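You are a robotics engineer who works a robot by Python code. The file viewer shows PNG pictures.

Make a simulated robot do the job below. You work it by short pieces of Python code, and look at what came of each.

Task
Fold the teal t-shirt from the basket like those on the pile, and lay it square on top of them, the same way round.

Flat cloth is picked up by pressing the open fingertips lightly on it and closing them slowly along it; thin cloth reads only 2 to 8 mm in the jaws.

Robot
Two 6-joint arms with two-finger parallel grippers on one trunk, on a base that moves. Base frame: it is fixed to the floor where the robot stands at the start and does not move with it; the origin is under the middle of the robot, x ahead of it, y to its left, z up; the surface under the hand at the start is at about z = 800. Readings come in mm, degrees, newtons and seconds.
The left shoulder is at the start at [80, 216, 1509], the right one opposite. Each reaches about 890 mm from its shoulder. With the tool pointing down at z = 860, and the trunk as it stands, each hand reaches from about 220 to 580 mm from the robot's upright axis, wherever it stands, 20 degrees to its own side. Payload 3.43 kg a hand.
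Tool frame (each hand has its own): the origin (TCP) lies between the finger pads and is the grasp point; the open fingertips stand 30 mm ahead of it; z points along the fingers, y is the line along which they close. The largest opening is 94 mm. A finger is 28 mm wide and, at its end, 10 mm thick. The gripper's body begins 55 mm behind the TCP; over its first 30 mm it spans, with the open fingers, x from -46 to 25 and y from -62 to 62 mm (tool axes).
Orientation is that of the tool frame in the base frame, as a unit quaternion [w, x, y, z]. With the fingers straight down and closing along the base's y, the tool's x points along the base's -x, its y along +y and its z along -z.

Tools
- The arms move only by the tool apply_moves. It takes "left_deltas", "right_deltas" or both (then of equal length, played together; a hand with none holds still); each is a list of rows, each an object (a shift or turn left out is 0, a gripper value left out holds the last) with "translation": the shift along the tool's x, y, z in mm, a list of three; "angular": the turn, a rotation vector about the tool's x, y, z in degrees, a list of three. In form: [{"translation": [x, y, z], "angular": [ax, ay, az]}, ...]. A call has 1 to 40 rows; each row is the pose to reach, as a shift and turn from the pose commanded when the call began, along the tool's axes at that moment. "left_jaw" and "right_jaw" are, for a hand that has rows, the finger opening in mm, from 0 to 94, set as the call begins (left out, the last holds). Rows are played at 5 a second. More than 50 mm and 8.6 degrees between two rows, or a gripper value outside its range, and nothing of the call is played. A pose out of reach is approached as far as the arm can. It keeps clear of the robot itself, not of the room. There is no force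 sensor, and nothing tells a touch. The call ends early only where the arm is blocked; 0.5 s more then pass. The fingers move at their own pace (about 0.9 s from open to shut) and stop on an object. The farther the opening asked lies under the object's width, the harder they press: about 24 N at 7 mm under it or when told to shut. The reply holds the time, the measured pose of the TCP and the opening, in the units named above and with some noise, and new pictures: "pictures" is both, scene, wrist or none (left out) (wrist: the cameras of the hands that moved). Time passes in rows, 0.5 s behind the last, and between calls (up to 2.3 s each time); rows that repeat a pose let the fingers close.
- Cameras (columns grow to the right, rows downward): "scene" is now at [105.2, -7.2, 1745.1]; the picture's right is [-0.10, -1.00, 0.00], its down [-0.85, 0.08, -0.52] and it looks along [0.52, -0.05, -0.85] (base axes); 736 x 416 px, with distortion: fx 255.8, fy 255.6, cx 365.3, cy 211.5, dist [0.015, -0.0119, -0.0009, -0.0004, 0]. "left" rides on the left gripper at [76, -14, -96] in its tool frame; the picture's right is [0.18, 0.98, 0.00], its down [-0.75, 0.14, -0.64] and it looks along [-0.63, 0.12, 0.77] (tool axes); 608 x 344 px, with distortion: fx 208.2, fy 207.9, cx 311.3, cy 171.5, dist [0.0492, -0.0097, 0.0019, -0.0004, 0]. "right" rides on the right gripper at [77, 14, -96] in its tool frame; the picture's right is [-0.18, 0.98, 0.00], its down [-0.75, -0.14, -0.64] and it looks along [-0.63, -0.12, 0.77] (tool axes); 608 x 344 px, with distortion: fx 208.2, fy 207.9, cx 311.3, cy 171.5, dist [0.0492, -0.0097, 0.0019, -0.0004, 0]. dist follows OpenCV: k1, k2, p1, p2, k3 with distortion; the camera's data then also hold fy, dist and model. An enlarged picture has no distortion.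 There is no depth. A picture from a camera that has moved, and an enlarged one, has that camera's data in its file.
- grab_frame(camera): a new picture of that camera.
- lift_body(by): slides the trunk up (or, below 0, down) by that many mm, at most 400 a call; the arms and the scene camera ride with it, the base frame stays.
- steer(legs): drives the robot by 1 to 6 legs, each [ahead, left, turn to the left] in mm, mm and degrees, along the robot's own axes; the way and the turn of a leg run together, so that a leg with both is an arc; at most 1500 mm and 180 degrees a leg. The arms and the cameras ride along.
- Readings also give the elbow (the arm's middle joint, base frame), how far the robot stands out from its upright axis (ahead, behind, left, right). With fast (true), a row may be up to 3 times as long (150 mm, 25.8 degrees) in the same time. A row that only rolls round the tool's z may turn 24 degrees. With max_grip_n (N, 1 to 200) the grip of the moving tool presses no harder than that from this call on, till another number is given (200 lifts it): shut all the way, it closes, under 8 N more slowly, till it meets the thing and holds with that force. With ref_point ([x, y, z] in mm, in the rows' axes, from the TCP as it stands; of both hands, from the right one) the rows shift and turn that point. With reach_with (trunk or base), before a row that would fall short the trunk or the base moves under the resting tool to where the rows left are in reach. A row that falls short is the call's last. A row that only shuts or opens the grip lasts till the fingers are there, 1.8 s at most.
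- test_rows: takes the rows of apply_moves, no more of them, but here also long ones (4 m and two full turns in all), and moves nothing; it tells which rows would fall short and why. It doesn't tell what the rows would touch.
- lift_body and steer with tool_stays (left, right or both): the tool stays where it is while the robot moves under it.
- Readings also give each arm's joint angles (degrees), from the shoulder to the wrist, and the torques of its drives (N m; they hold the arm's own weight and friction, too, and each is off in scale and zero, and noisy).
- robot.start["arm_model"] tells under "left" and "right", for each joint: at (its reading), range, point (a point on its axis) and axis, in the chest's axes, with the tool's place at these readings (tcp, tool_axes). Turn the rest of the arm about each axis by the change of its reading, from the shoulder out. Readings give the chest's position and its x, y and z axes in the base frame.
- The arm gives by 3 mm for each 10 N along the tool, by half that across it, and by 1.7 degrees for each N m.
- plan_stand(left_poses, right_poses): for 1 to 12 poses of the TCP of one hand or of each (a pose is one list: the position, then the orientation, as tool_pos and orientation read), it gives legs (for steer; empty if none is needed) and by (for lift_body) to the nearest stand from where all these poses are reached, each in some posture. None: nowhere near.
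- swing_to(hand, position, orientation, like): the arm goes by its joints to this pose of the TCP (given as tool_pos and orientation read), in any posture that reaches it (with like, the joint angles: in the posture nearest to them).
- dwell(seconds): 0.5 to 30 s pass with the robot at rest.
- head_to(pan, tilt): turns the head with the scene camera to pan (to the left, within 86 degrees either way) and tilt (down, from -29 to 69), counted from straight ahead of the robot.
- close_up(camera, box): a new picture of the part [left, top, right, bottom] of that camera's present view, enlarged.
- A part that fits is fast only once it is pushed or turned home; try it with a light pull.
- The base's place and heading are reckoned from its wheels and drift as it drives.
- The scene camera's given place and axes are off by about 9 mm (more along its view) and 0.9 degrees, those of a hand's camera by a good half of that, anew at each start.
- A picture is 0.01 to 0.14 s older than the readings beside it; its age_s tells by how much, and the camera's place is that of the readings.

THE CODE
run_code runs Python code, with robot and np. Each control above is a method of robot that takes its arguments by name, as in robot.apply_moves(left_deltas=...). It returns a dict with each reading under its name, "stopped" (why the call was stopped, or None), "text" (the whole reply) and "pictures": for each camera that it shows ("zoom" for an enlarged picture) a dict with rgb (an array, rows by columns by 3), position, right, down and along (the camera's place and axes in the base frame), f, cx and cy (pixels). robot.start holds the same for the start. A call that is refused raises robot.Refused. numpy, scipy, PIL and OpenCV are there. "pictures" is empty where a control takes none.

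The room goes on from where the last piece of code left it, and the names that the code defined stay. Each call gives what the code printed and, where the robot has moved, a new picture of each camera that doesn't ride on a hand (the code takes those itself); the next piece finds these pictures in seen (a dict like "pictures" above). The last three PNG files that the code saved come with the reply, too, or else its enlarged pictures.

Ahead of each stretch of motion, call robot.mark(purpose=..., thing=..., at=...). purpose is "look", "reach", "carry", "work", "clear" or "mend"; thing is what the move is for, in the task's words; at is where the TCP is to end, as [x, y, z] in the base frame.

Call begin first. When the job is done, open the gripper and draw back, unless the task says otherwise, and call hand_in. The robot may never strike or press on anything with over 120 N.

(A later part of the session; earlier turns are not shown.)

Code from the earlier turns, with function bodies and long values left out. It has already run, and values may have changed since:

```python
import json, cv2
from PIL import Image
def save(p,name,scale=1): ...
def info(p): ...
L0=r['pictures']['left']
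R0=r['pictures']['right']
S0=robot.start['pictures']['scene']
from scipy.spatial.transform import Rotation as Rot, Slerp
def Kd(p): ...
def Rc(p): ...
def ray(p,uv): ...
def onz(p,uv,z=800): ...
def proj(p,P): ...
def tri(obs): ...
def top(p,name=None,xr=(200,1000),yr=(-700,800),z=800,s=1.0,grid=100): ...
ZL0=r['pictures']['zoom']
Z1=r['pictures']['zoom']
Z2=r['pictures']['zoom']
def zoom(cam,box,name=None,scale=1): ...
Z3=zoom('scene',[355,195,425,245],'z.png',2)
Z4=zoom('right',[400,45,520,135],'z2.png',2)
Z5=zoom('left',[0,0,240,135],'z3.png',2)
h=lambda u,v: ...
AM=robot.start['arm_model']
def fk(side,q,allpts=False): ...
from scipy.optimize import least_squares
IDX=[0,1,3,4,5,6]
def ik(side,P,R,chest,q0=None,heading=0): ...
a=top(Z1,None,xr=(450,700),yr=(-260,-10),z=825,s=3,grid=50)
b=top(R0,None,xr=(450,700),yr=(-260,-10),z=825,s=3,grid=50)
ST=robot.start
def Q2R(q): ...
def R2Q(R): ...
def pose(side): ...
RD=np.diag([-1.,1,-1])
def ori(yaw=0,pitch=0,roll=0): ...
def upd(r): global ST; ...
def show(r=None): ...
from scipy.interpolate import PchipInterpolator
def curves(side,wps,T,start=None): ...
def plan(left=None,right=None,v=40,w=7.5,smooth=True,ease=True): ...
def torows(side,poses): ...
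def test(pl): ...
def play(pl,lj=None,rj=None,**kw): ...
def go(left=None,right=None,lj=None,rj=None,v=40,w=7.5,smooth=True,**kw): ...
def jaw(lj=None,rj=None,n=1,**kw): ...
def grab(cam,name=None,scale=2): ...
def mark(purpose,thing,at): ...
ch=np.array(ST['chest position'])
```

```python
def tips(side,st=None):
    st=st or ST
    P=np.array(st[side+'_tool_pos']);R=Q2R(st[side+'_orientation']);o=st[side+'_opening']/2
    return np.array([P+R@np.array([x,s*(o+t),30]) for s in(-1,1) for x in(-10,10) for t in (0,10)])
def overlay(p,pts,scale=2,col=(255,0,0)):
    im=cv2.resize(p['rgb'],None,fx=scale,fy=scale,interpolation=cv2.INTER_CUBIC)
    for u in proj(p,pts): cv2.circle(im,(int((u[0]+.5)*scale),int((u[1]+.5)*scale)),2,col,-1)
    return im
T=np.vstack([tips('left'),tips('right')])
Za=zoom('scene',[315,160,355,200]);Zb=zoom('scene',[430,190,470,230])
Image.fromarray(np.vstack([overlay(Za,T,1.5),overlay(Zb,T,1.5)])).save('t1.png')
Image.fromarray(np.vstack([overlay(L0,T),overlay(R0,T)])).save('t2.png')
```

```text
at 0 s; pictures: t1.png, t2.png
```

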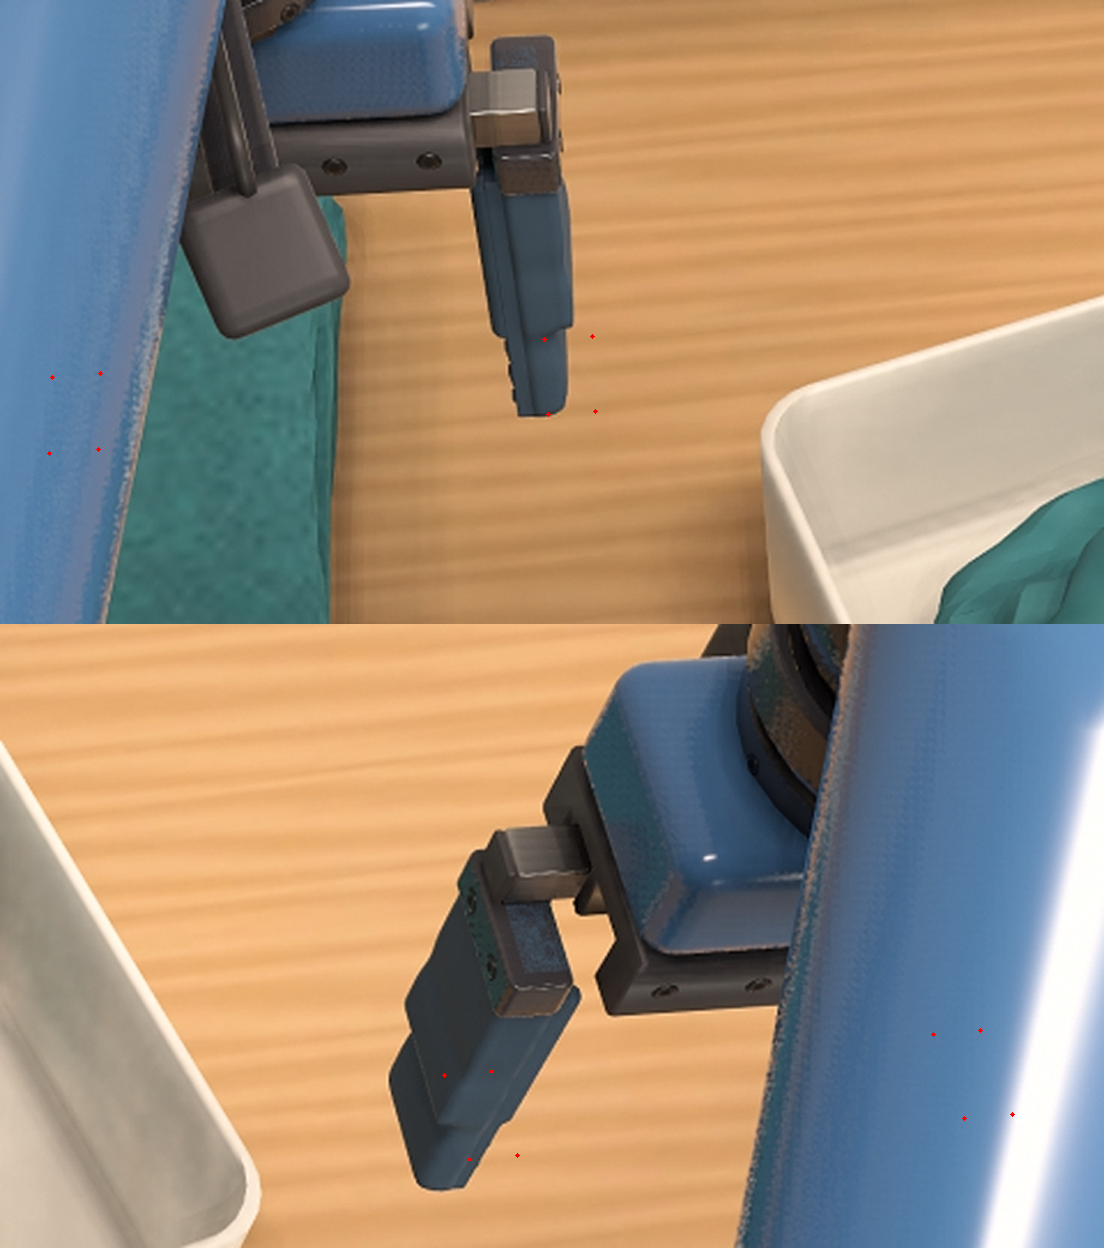

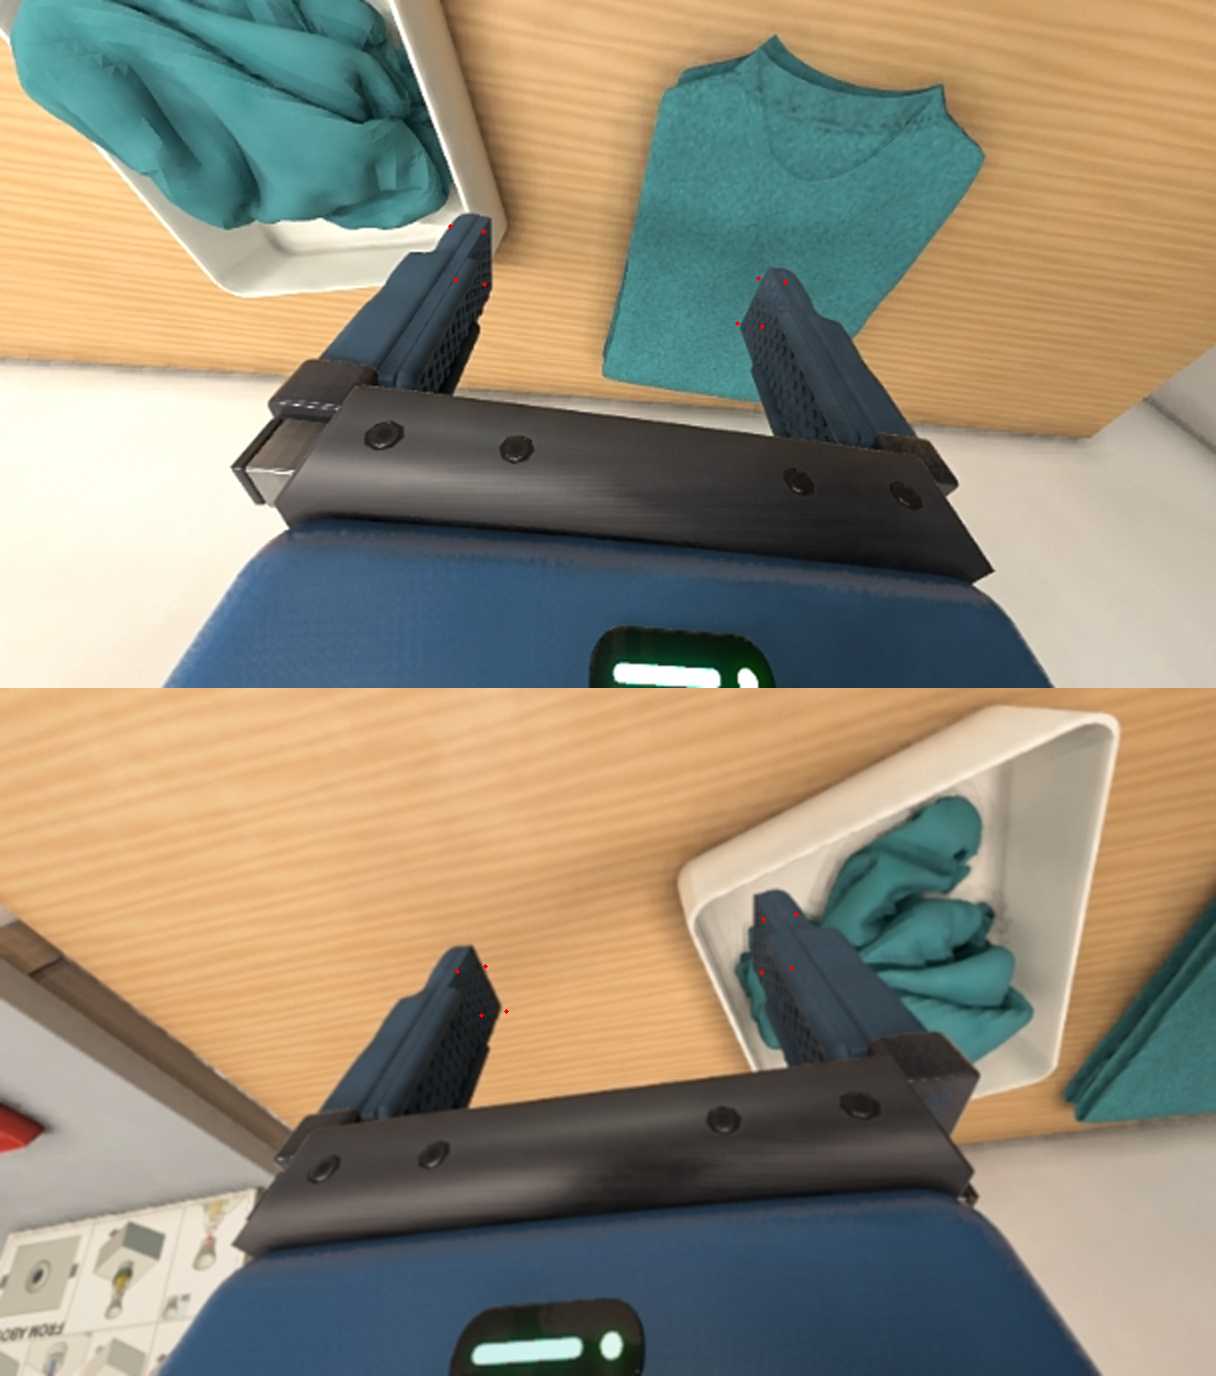

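```python
CAL={c:np.zeros(6) for c in('scene','left','right')}
def corr(p,cam,x=None):
    x=CAL[cam] if x is None else x
    R=Rc(p); q=dict(p); q['position']=np.array(p['position'])+R.T@x[:3]
    R2=Rot.from_rotvec(np.radians(x[3:])).as_matrix()@R
    q['right'],q['down'],q['along']=R2; return q
def toolpt(side,v,st): return np.array(st[side+'_tool_pos'])+Q2R(st[side+'_orientation'])@np.array(v,float)
s0=robot.start
hs=lambda u,v,s:[(u+.5)/s-.5,(v+.5)/s-.5]
KN=[('left',L0,h(490,219),toolpt('left',(13,-47,30),s0)),('left',L0,h(491,288),toolpt('left',(-13,-47,30),s0)),
('left',L0,h(768,270),toolpt('left',(13,47,30),s0)),('left',L0,h(741,326),toolpt('left',(-13,47,30),s0)),
('right',R0,h(471,259),toolpt('right',(13,-47,30),s0)),('right',R0,h(500,319),toolpt('right',(-13,-47,30),s0)),
('right',R0,h(754,208),toolpt('right',(13,47,30),s0)),('right',R0,h(752,277),toolpt('right',(-13,47,30),s0)),
('scene',Za,hs(518,416,1.5),toolpt('left',(13,-47,30),s0)),('scene',Zb,hs(465,1188-624,1.5),toolpt('right',(13,47,30),s0))]
TIE=[[('scene',Z3,h(414,645)),('right',Z4,h(822,299))],[('scene',Z3,h(498,527)),('right',Z4,h(710,449))],
[('scene',Z3,h(826,108)),('left',Z5,h(290,185))],[('scene',Z1,h(127,537)),('left',ZL0,h(396,145))],[('scene',Z1,h(108,580)),('left',ZL0,h(425,110))],
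[('scene',Z1,h(622,724)),('right',R0,h(1113,33))],[('scene',Z1,h(805,58)),('left',L0,h(232,295))],
[('scene',S0,[162,179]),('left',L0,h(1090,437))]]
def calib():
    cams=['scene','left','right']
    X0=[tri([(p,u) for c,p,u in t])[0] for t in TIE]
    def f(x):
        C={c:x[6*i:6*i+6] for i,c in enumerate(cams)}; r=[]
        for c in cams:
            s=1 if c=='scene' else .55
            r+=list(C[c][:3]/(np.array([5,5,8])*s))+list(C[c][3:]/(.6*s))
        def e(c,p,u,X):
            q=corr(p,c,C[c]); v=ray(q,u)[0]; d=X-q['position']; n=np.linalg.norm(d)
            return list(np.cross(v,d)/(0.7+n*.0015))
        for c,p,u,X in KN: r+=e(c,p,u,X)
        for i,t in enumerate(TIE):
            for c,p,u in t: r+=e(c,p,u,x[18+3*i:21+3*i])
        return np.array(r)
    s=least_squares(f,np.r_[np.zeros(18),np.ravel(X0)],loss='soft_l1')
    for i,c in enumerate(cams): CAL[c]=s.x[6*i:6*i+6]
    print({c:CAL[c].round(2) for c in cams},'cost',round(s.cost,1)); print(s.x[18:].reshape(-1,3).round())
calib()
a=top(corr(Z1,'scene'),None,xr=(450,700),yr=(-260,-10),z=815,s=3,grid=50); b=top(corr(R0,'right'),None,xr=(450,700),yr=(-260,-10),z=815,s=3,grid=50)
Image.fromarray(np.hstack([a,b])).save('t1.png')
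for P,R in [((560,-30,1800),ori(60,90)),((600,-30,1800),ori(30,90)),((600,-30,1800),ori(30,100)),((550,-30,1850),ori(70,95)),((550,-120,1300),ori(20,50)),((550,-120,1100),ori(15,20))]:
    print(P,ik('right',P,R,ch))
```

```text
{'scene': array([ 2.74, -0.11, -3.84, -0.04, -0.32,  0.74]), 'left': array([-1.99,  0.79, -0.06,  0.03,  0.12,  0.11]), 'right': array([ 2.91,  4.04,  0.26,  0.05, -0.08, -0.01])} cost 4.8
[[ 569.  -83.  810.]
 [ 592. -106.  824.]
 [ 642. -183.  928.]
 [ 608.  118.  833.]
 [ 593.  130.  819.]
 [ 477.  -95.  884.]
 [ 829. -227.  881.]
 [ 945.  865.  787.]]
(560, -30, 1800) (array([ -1.1,  79.9,   0. , 104.1,  58.9, -92.1,   3.4]), 0.0, array([ 443., -208., 1481.]))
(600, -30, 1800) (array([-13.5,  79.8,   0. , 108.7,  16.6, -98.2,   2.4]), 0.0, array([ 433., -130., 1480.]))
(600, -30, 1800) (array([-13.7,  74.2,   0. , 113. ,  16.1, -86.9,   2. ]), 0.0, array([ 428., -130., 1445.]))
(550, -30, 1850) (array([  1. ,  85.2,   0. ,  94.9,  71. , -85. ,   0.1]), 0.0, array([ 444., -221., 1514.]))
(550, -120, 1300) (array([  -7.3,   16.7,    0. ,  134.4,    9.9, -101.7,   -6.2]), 0.0, array([ 218., -197., 1171.]))
(550, -120, 1100) (array([ -10.8,   13. ,    0. ,  107.6,    1.5, -100.6,   -3.6]), 0.0, array([ 195., -193., 1163.]))
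at 0 s; pictures: t1.png
```

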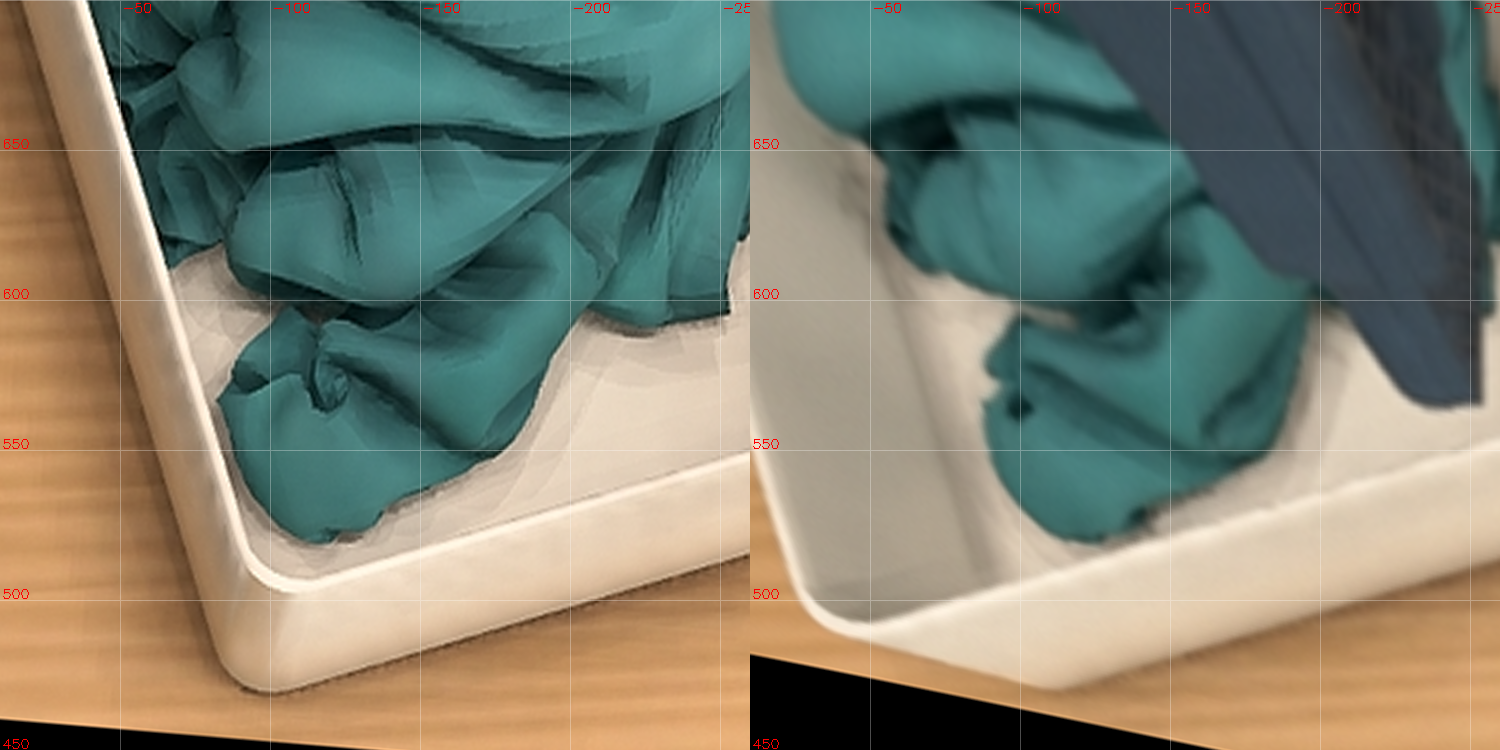

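```python
_grab,_zoom=grab,zoom
def grab(cam,name=None,scale=2): return corr(_grab(cam,name,scale),cam)
def zoom(cam,box,name=None,scale=1): return corr(_zoom(cam,box,name,scale),cam)
Rg=ori(16,0)
pl=plan(right=[((545,-170,1010),ori(13,0)),((555,-132,945),Rg)],left=[((520,260,1095),ori(-35,25)),((480,300,1080),ori(-45,35))])
test(pl)
mark('reach','teal t-shirt',(555,-132,838))
play(pl,rj=60); show()
R1=grab('right','r.png'); S1=grab('scene'); ST1=dict(ST)
top(R1,'t1.png',xr=(450,700),yr=(-260,-10),z=815,s=3,grid=50)
Zp=zoom('scene',[235,155,335,250],'z.png',2)
```

```text
9 rows: every row is in reach
left [478.8, 301.0, 1082.9] open 93.9 q [27.8, 2.8, 0.0, 112.6, 33.8, -101.3, -62.0] tq [-0.84, 9.52, -0.9, 6.78, 0.51, 0.24, -0.07] elb [129.5, 241.3, 1147.5]
right [555.4, -131.0, 944.6] open 59.9 q [-10.2, 20.9, 0.0, 69.6, -0.2, -90.4, -5.8] tq [0.2, 9.1, 0.2, 7.07, 0.13, 0.05, 0.01] elb [241.9, -185.9, 1182.5]
t 2.3 chest [0.1, 0.7, 1507.6] base [1.2, 2.4, 0.0] head [-5.5, 58.4]
at 2 s; pictures: scene, r.png, t1.png, z.png
```

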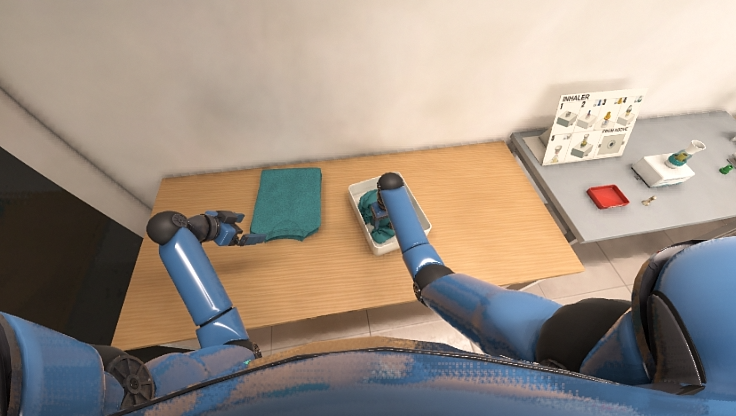

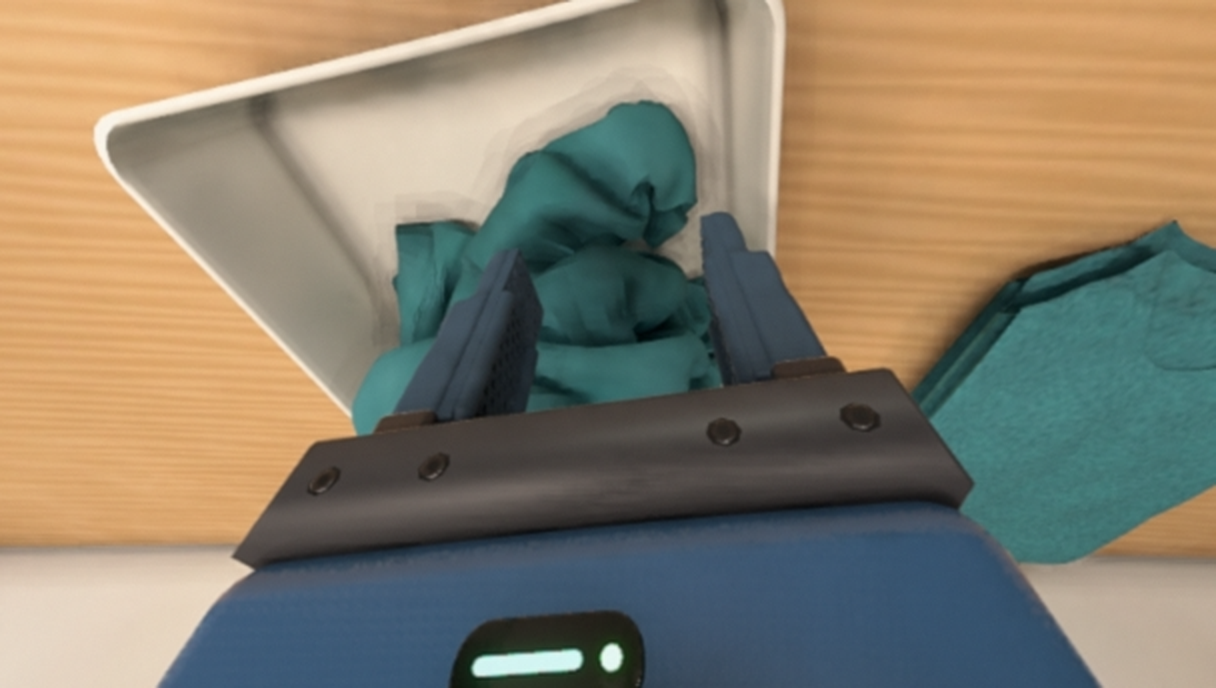

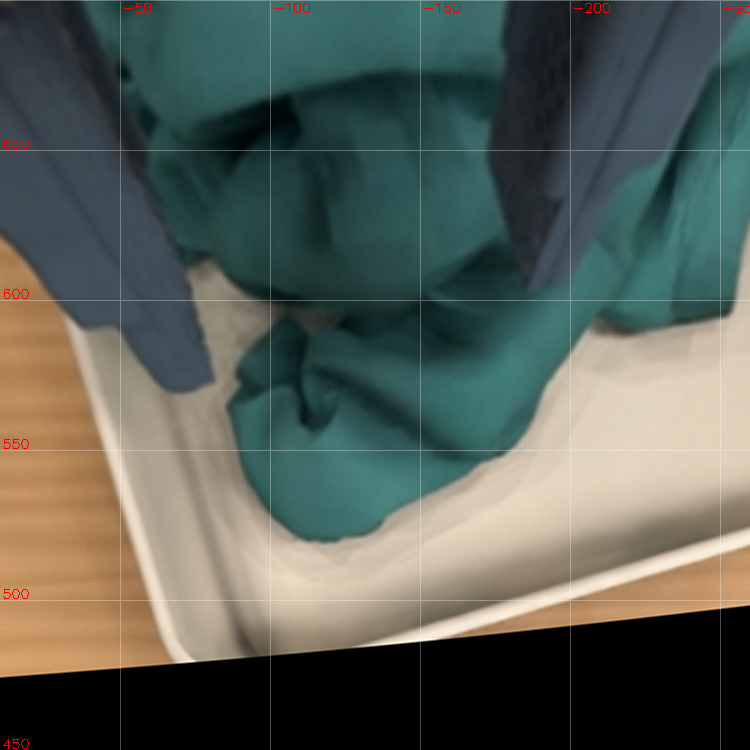

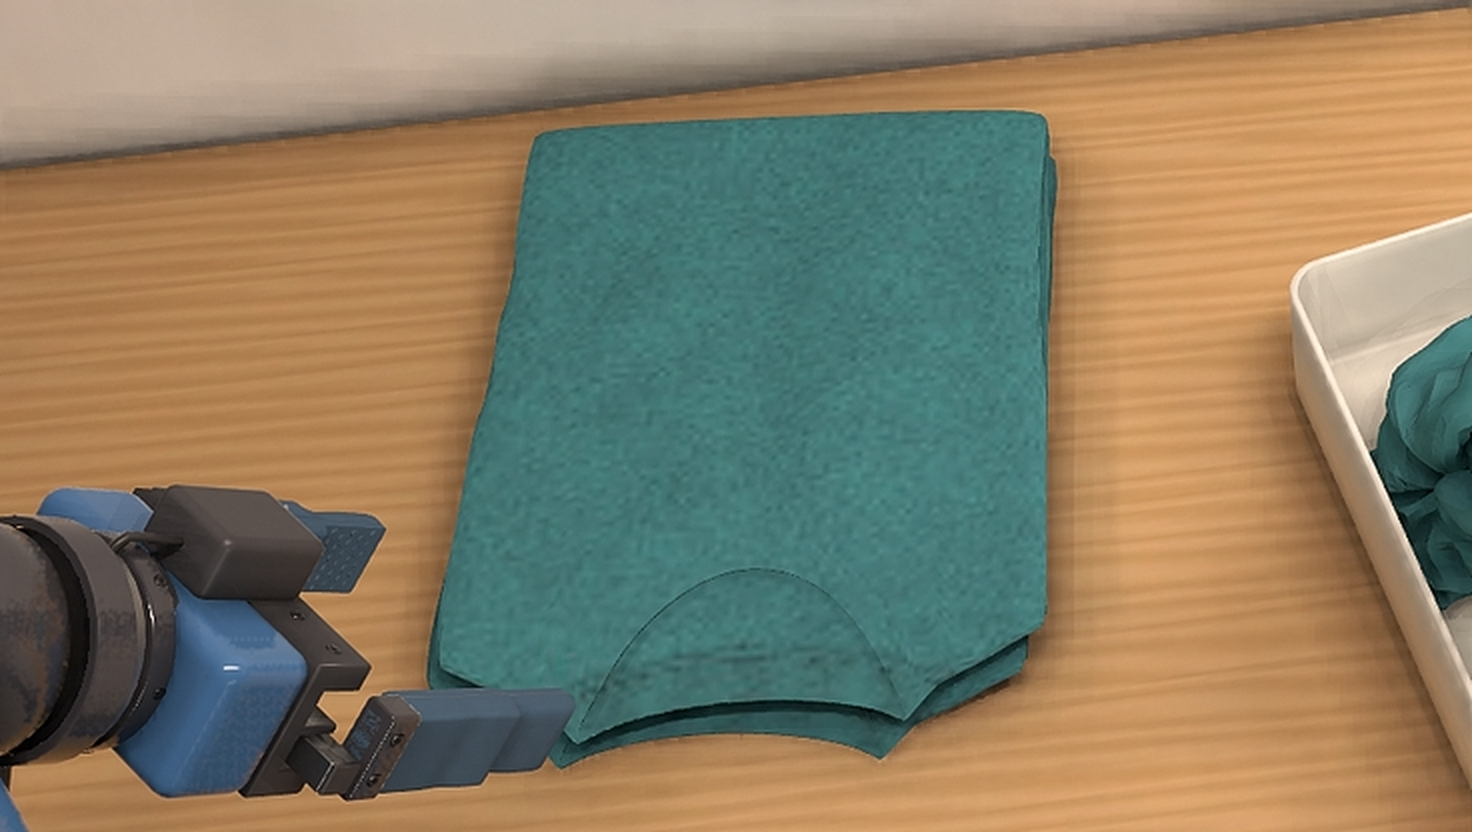

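```python
print(ST['left_orientation'],R2Q(ori(-45,35)))
L1=grab('left','l.png'); print(L1['position'], proj(Zp,L1['position'])*2, proj(Zp,tips('left'))*2)
top(Zp,'t1.png',xr=(500,1000),yr=(50,500),z=833,s=2,grid=50)
print(tri([(R1,h(397,226)),(corr(Z3,'scene'),h(1080,492))]))
print(tri([(R1,h(696,200)),(corr(Z3,'scene'),h(414,645)),(corr(Z4,'right'),h(822,299))]))
print('pile neck tip top',tri([(R1,h(1168,251)),(Zp,h(905,719)),(corr(ZL0,'left'),h(549,76))]))
print('pile neck tip low',tri([(R1,h(1175,221)),(Zp,h(882,758)),(corr(ZL0,'left'),h(573,57))]))
```

```text
[0.278, 0.366, 0.881, -0.112] [0.27781593346944056, 0.36497167621709886, 0.8811195706053618, -0.11507512748638375]
[ 386.29450729  371.97378031 1118.2753181 ] [[ 44.43387954 885.78756277]] [[554.78643857 703.14227636]
 [573.7690643  720.56371387]
 [526.67805815 751.24323861]
 [545.4632317  768.80006885]
 [384.16566898 546.55387189]
 [366.76940778 530.58833152]
 [357.8027229  593.41048903]
 [340.58145912 577.3153061 ]]
(array([ 597.05284364, -253.91793359,  812.6077215 ]), [0.1, 0.1])
(array([567.81737259, -83.75943244, 810.61378536]), [2.3, 1.3, 1.1])
pile neck tip top (array([570.06632219, 181.91247907, 820.04486256]), [1.4, 1.3, 1.2])
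pile neck tip low (array([560.78364107, 195.78311636, 800.43818763]), [2.5, 1.3, 2.1])
at 2 s; pictures: l.png, t1.png
```

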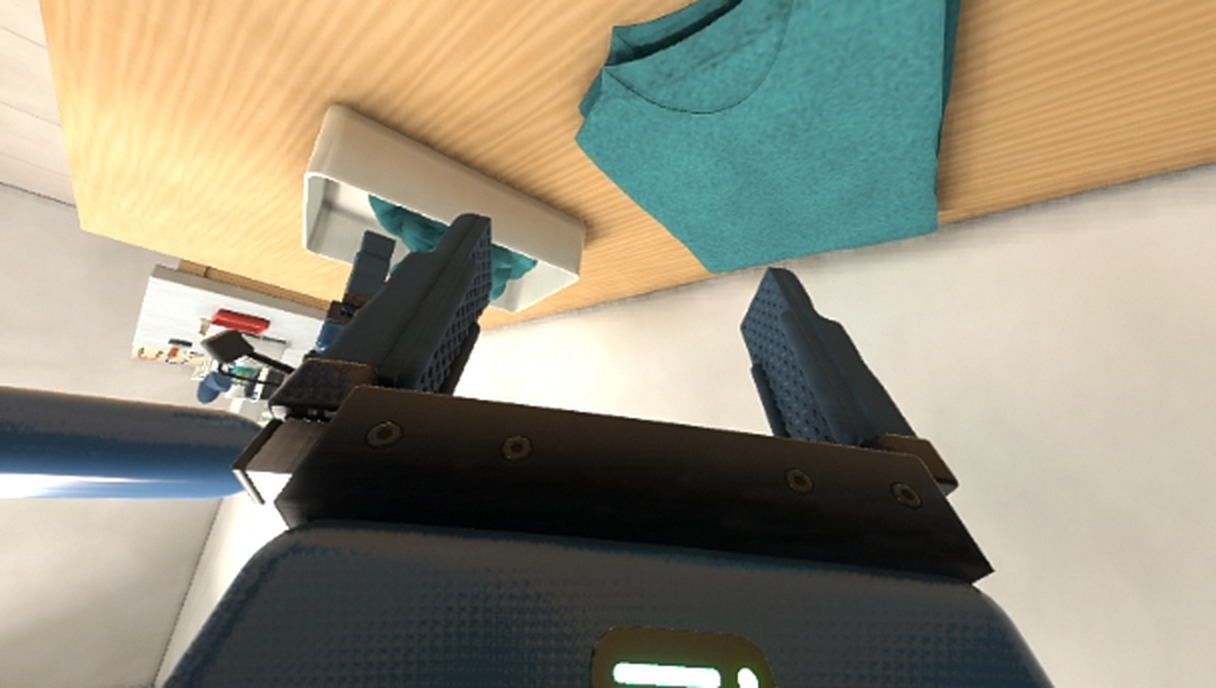

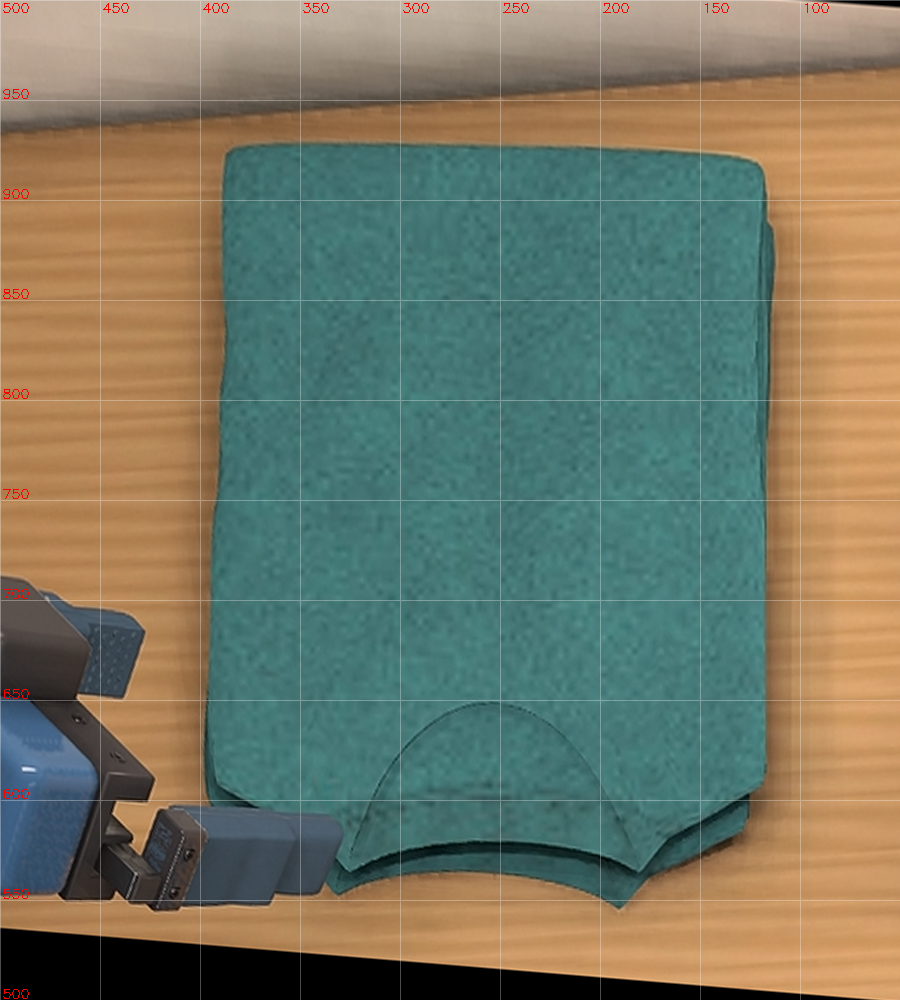

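```python
go(right=[((553,-128,841),Rg)],v=30)
show()
jaw(rj=0); show()
mark('carry','teal t-shirt',(590,-60,1800))
go(right=[((570,-140,1080),ori(18,15))],v=40); show()
R2=grab('right','r.png')
```

```text
left [478.6, 301.0, 1083.2] open 93.9 q [27.7, 2.9, 0.0, 112.6, 33.6, -101.3, -61.8] tq [-0.23, 9.02, -0.89, 6.88, 0.62, 0.3, -0.11] elb [128.3, 241.0, 1149.2]
right [552.1, -128.3, 842.4] open 59.9 q [-10.5, 27.5, 0.0, 39.7, -0.3, -67.1, -5.3] tq [-0.06, 8.22, 0.18, 4.59, 0.09, -0.05, -0.09] elb [275.7, -182.0, 1204.1]
t 3.8 chest [-0.5, 0.8, 1508.9] base [1.2, 2.4, 0.0] head [-5.5, 58.4]
left [480.3, 301.5, 1082.5] open 93.9 q [27.8, 2.8, 0.0, 112.7, 33.6, -101.3, -61.8] tq [-0.41, 8.98, -0.87, 7.01, 0.59, 0.3, -0.09] elb [127.6, 241.8, 1148.1]
right [552.6, -128.3, 842.5] open 9.1 q [-10.5, 27.6, 0.0, 39.6, -0.2, -67.0, -5.3] tq [-1.07, 7.75, -0.46, 4.23, 0.25, -0.18, -0.07] elb [278.4, -180.3, 1203.8]
t 6.3 chest [-0.6, 0.6, 1508.8] base [1.2, 2.4, 0.0] head [-5.5, 58.4]
left [480.3, 300.0, 1084.0] open 93.9 q [27.8, 2.8, 0.0, 112.7, 33.6, -101.4, -61.8] tq [-0.37, 8.74, -0.9, 6.98, 0.59, 0.32, -0.1] elb [127.6, 241.8, 1148.1]
right [570.7, -143.9, 1079.0] open 8.4 q [-7.0, 17.3, 0.0, 98.4, 3.1, -101.4, -10.1] tq [-0.11, 9.23, -0.04, 6.85, 0.07, 0.32, -0.03] elb [221.5, -197.0, 1175.1]
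t 8.3 chest [0.5, 0.2, 1507.9] base [1.2, 2.4, 0.0] head [-5.5, 58.4]
at 9 s; pictures: scene, r.png
```

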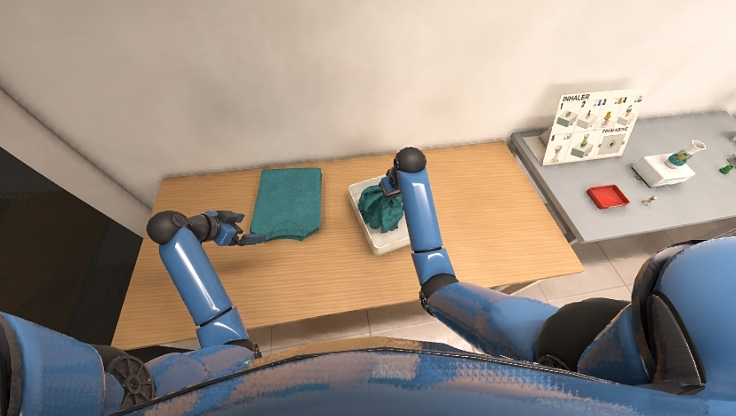

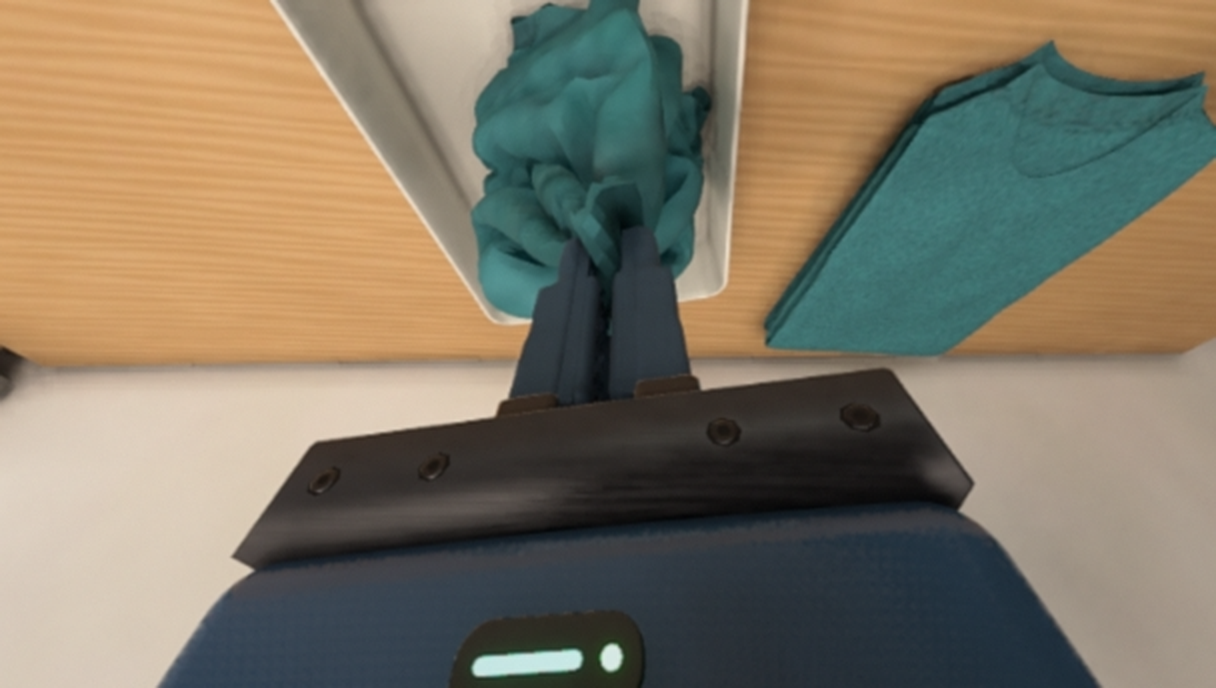

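```python
def chk(pl,step=3,chest=None):
    ch=np.array(ST['chest position']) if chest is None else np.array(chest)
    for s,ps in pl.items():
        q=ST[s+'_joint angles']
        for i,(P,R) in enumerate(ps):
            q,e,el=ik(s,P,R,ch,q,ST['robot x, y, heading'][2])
            if i%step==0 or e>1 or i==len(ps)-1: print(s,i,P.round(),q,e,el)
pl=plan(right=[((600,-140,1300),ori(25,48)),((610,-130,1550),ori(40,75)),((590,-60,1780),ori(55,92))],v=45)
chk(pl); test(pl)
```

```text
right 0 [ 575. -144. 1101.] [  -6.6   17.3    0.   102.     4.2 -101.8  -10.7] 0.0 [ 222. -199. 1173.]
right 3 [ 594. -142. 1234.] [  -3.3   20.4    0.   118.2   12.6 -102.1  -12.7] 0.0 [ 241. -206. 1181.]
right 6 [ 604. -138. 1368.] [   0.9   29.6    0.   125.7   25.3 -102.8  -11.7] 0.0 [ 291. -219. 1211.]
right 9 [ 609. -133. 1502.] [   5.2   43.3    0.   124.6   40.3 -101.2   -7.6] 0.0 [ 355. -240. 1270.]
right 12 [ 607. -115. 1635.] [  6.5  58.7   0.  117.4  51.6 -96.4  -2.5] 0.0 [ 407. -253. 1352.]
right 15 [ 593.  -69. 1760.] [  2.7  73.4   0.  107.1  56.4 -89.8   0.6] 0.0 [ 438. -232. 1440.]
right 16 [ 590.  -60. 1780.] [  1.8  75.7   0.  105.1  56.8 -88.5   0.7] 0.0 [ 440. -227. 1455.]
17 rows: every row is in reach
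at 9 s; pictures: scene
```

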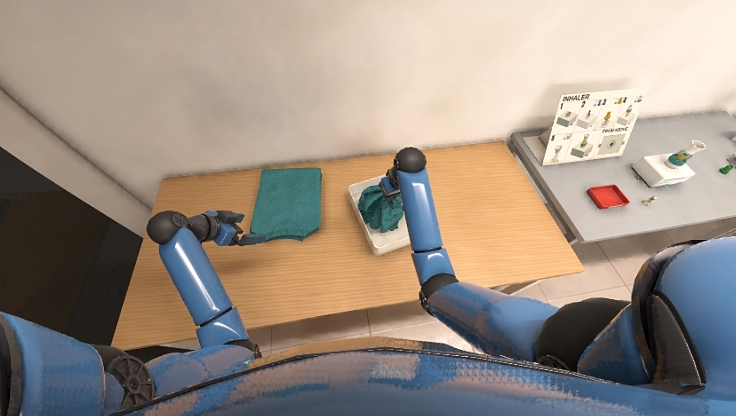

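```python
play(pl); upd(robot.head_to(pan=-5,tilt=36)); show()
L2=grab('left','l.png'); S2=grab('scene','s.png')
```

```text
left [480.5, 300.0, 1083.9] open 93.9 q [27.8, 2.8, 0.0, 112.7, 33.6, -101.4, -61.8] tq [-0.42, 9.01, -0.91, 7.09, 0.61, 0.3, -0.11] elb [127.6, 241.8, 1148.1]
right [589.7, -59.6, 1779.0] open 8.3 q [1.7, 75.5, 0.0, 105.3, 56.8, -88.5, 0.9] tq [-0.15, 13.04, -0.05, 1.93, 0.02, 1.59, -0.06] elb [439.3, -226.7, 1456.0]
t 14.3 chest [0.7, 0.2, 1507.9] base [1.2, 2.4, 0.0] head [-5.0, 35.9]
at 15 s; pictures: scene, l.png, s.png
```

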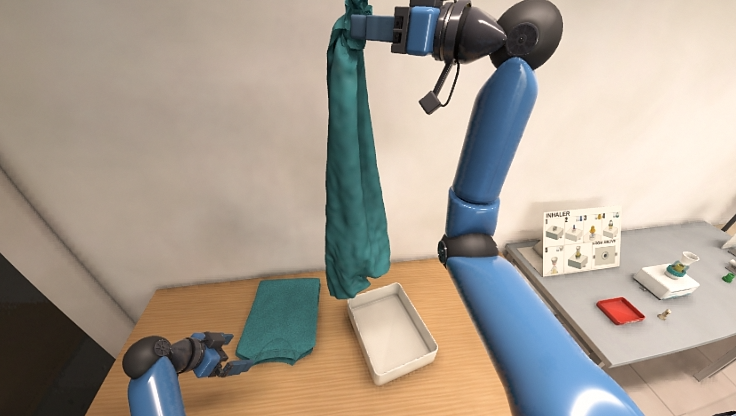

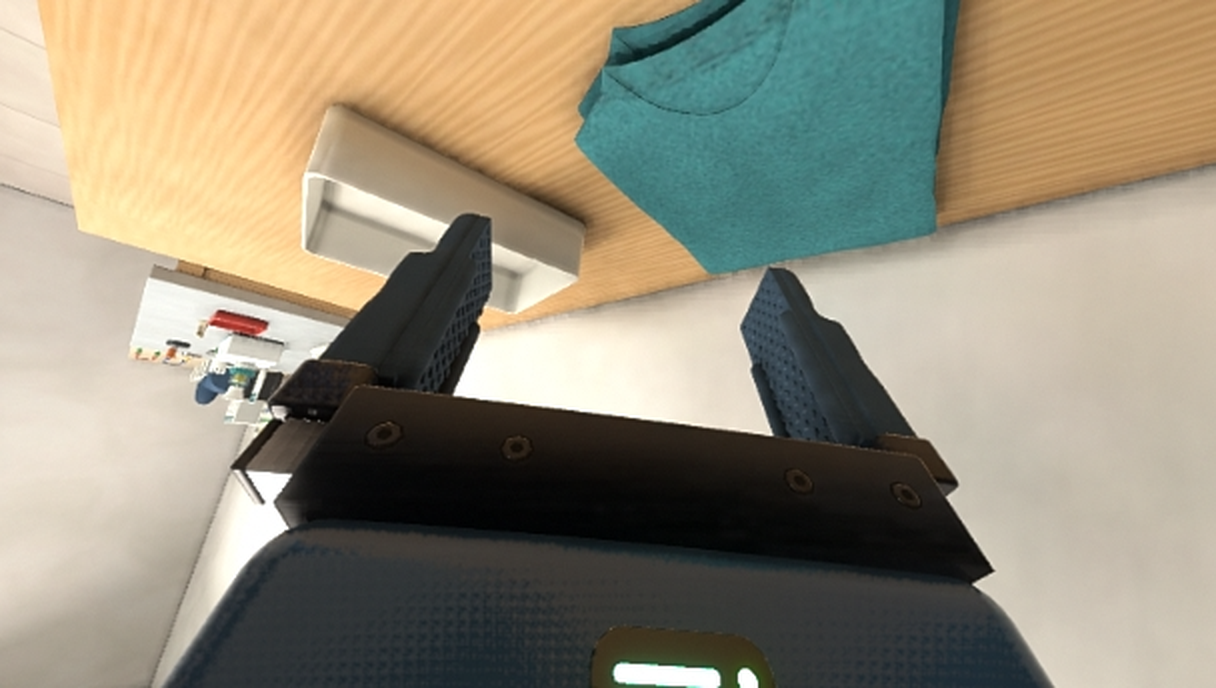

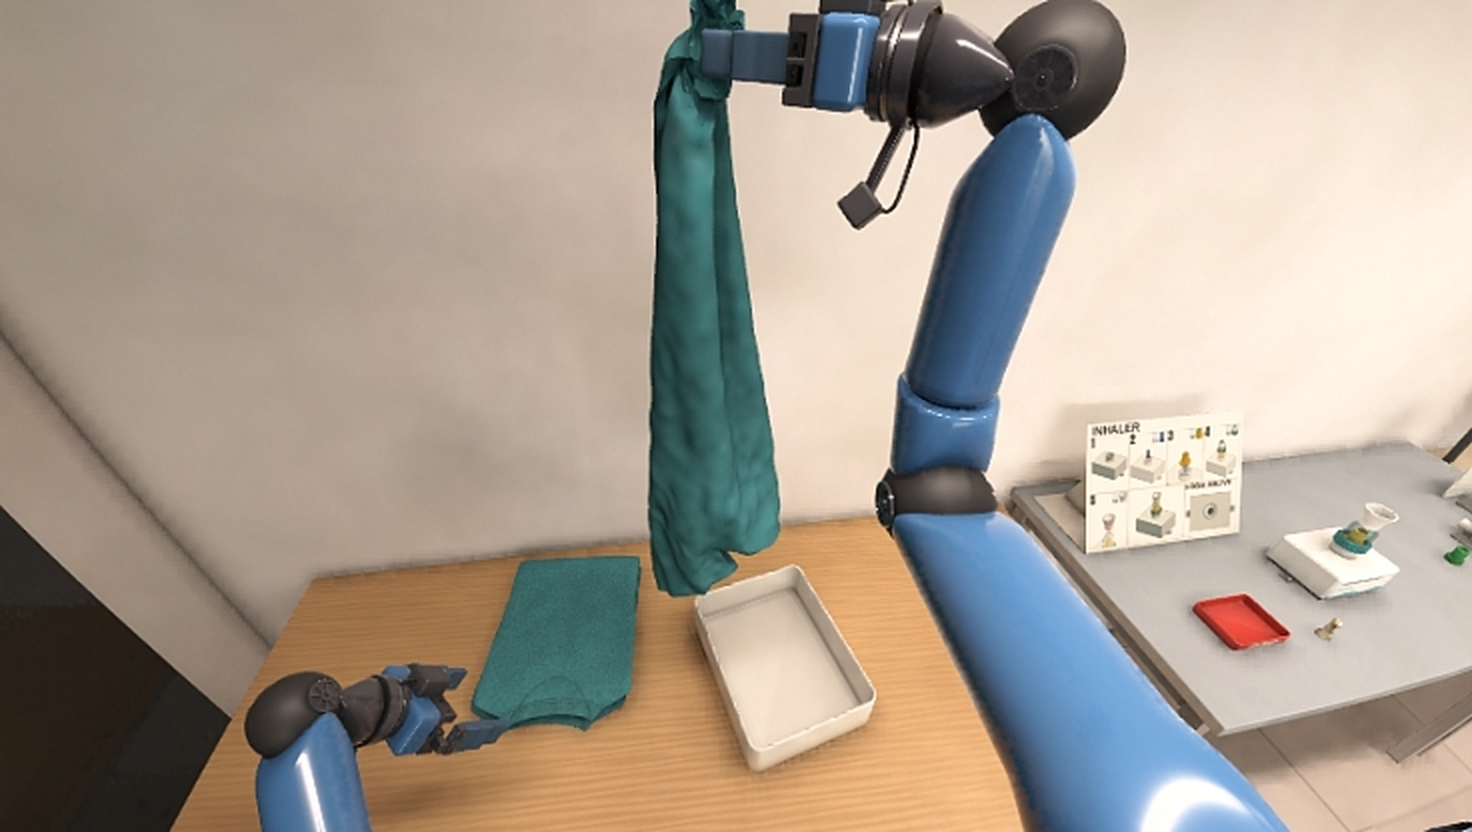

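```python
Za2=zoom('scene',[290,215,420,310],'z.png',2)
Zb2=zoom('scene',[300,0,410,80],'z2.png',2)
R3=grab('right','r.png')
def onplane(p,uv,P0,n):
    v=ray(p,uv); o=np.array(p['position']); n=np.array(n,float); t=((np.array(P0)-o)@n)/(v@n); return o+v*t[:,None]
print(onplane(S2,[[338,298],[378,277]],(600,0,0),(1,0,0)))
```

```text
[[ 600.           21.90373183 1119.30663712]
 [ 600.          -95.42185452 1204.49791928]]
at 19 s; pictures: z.png, z2.png, r.png
```

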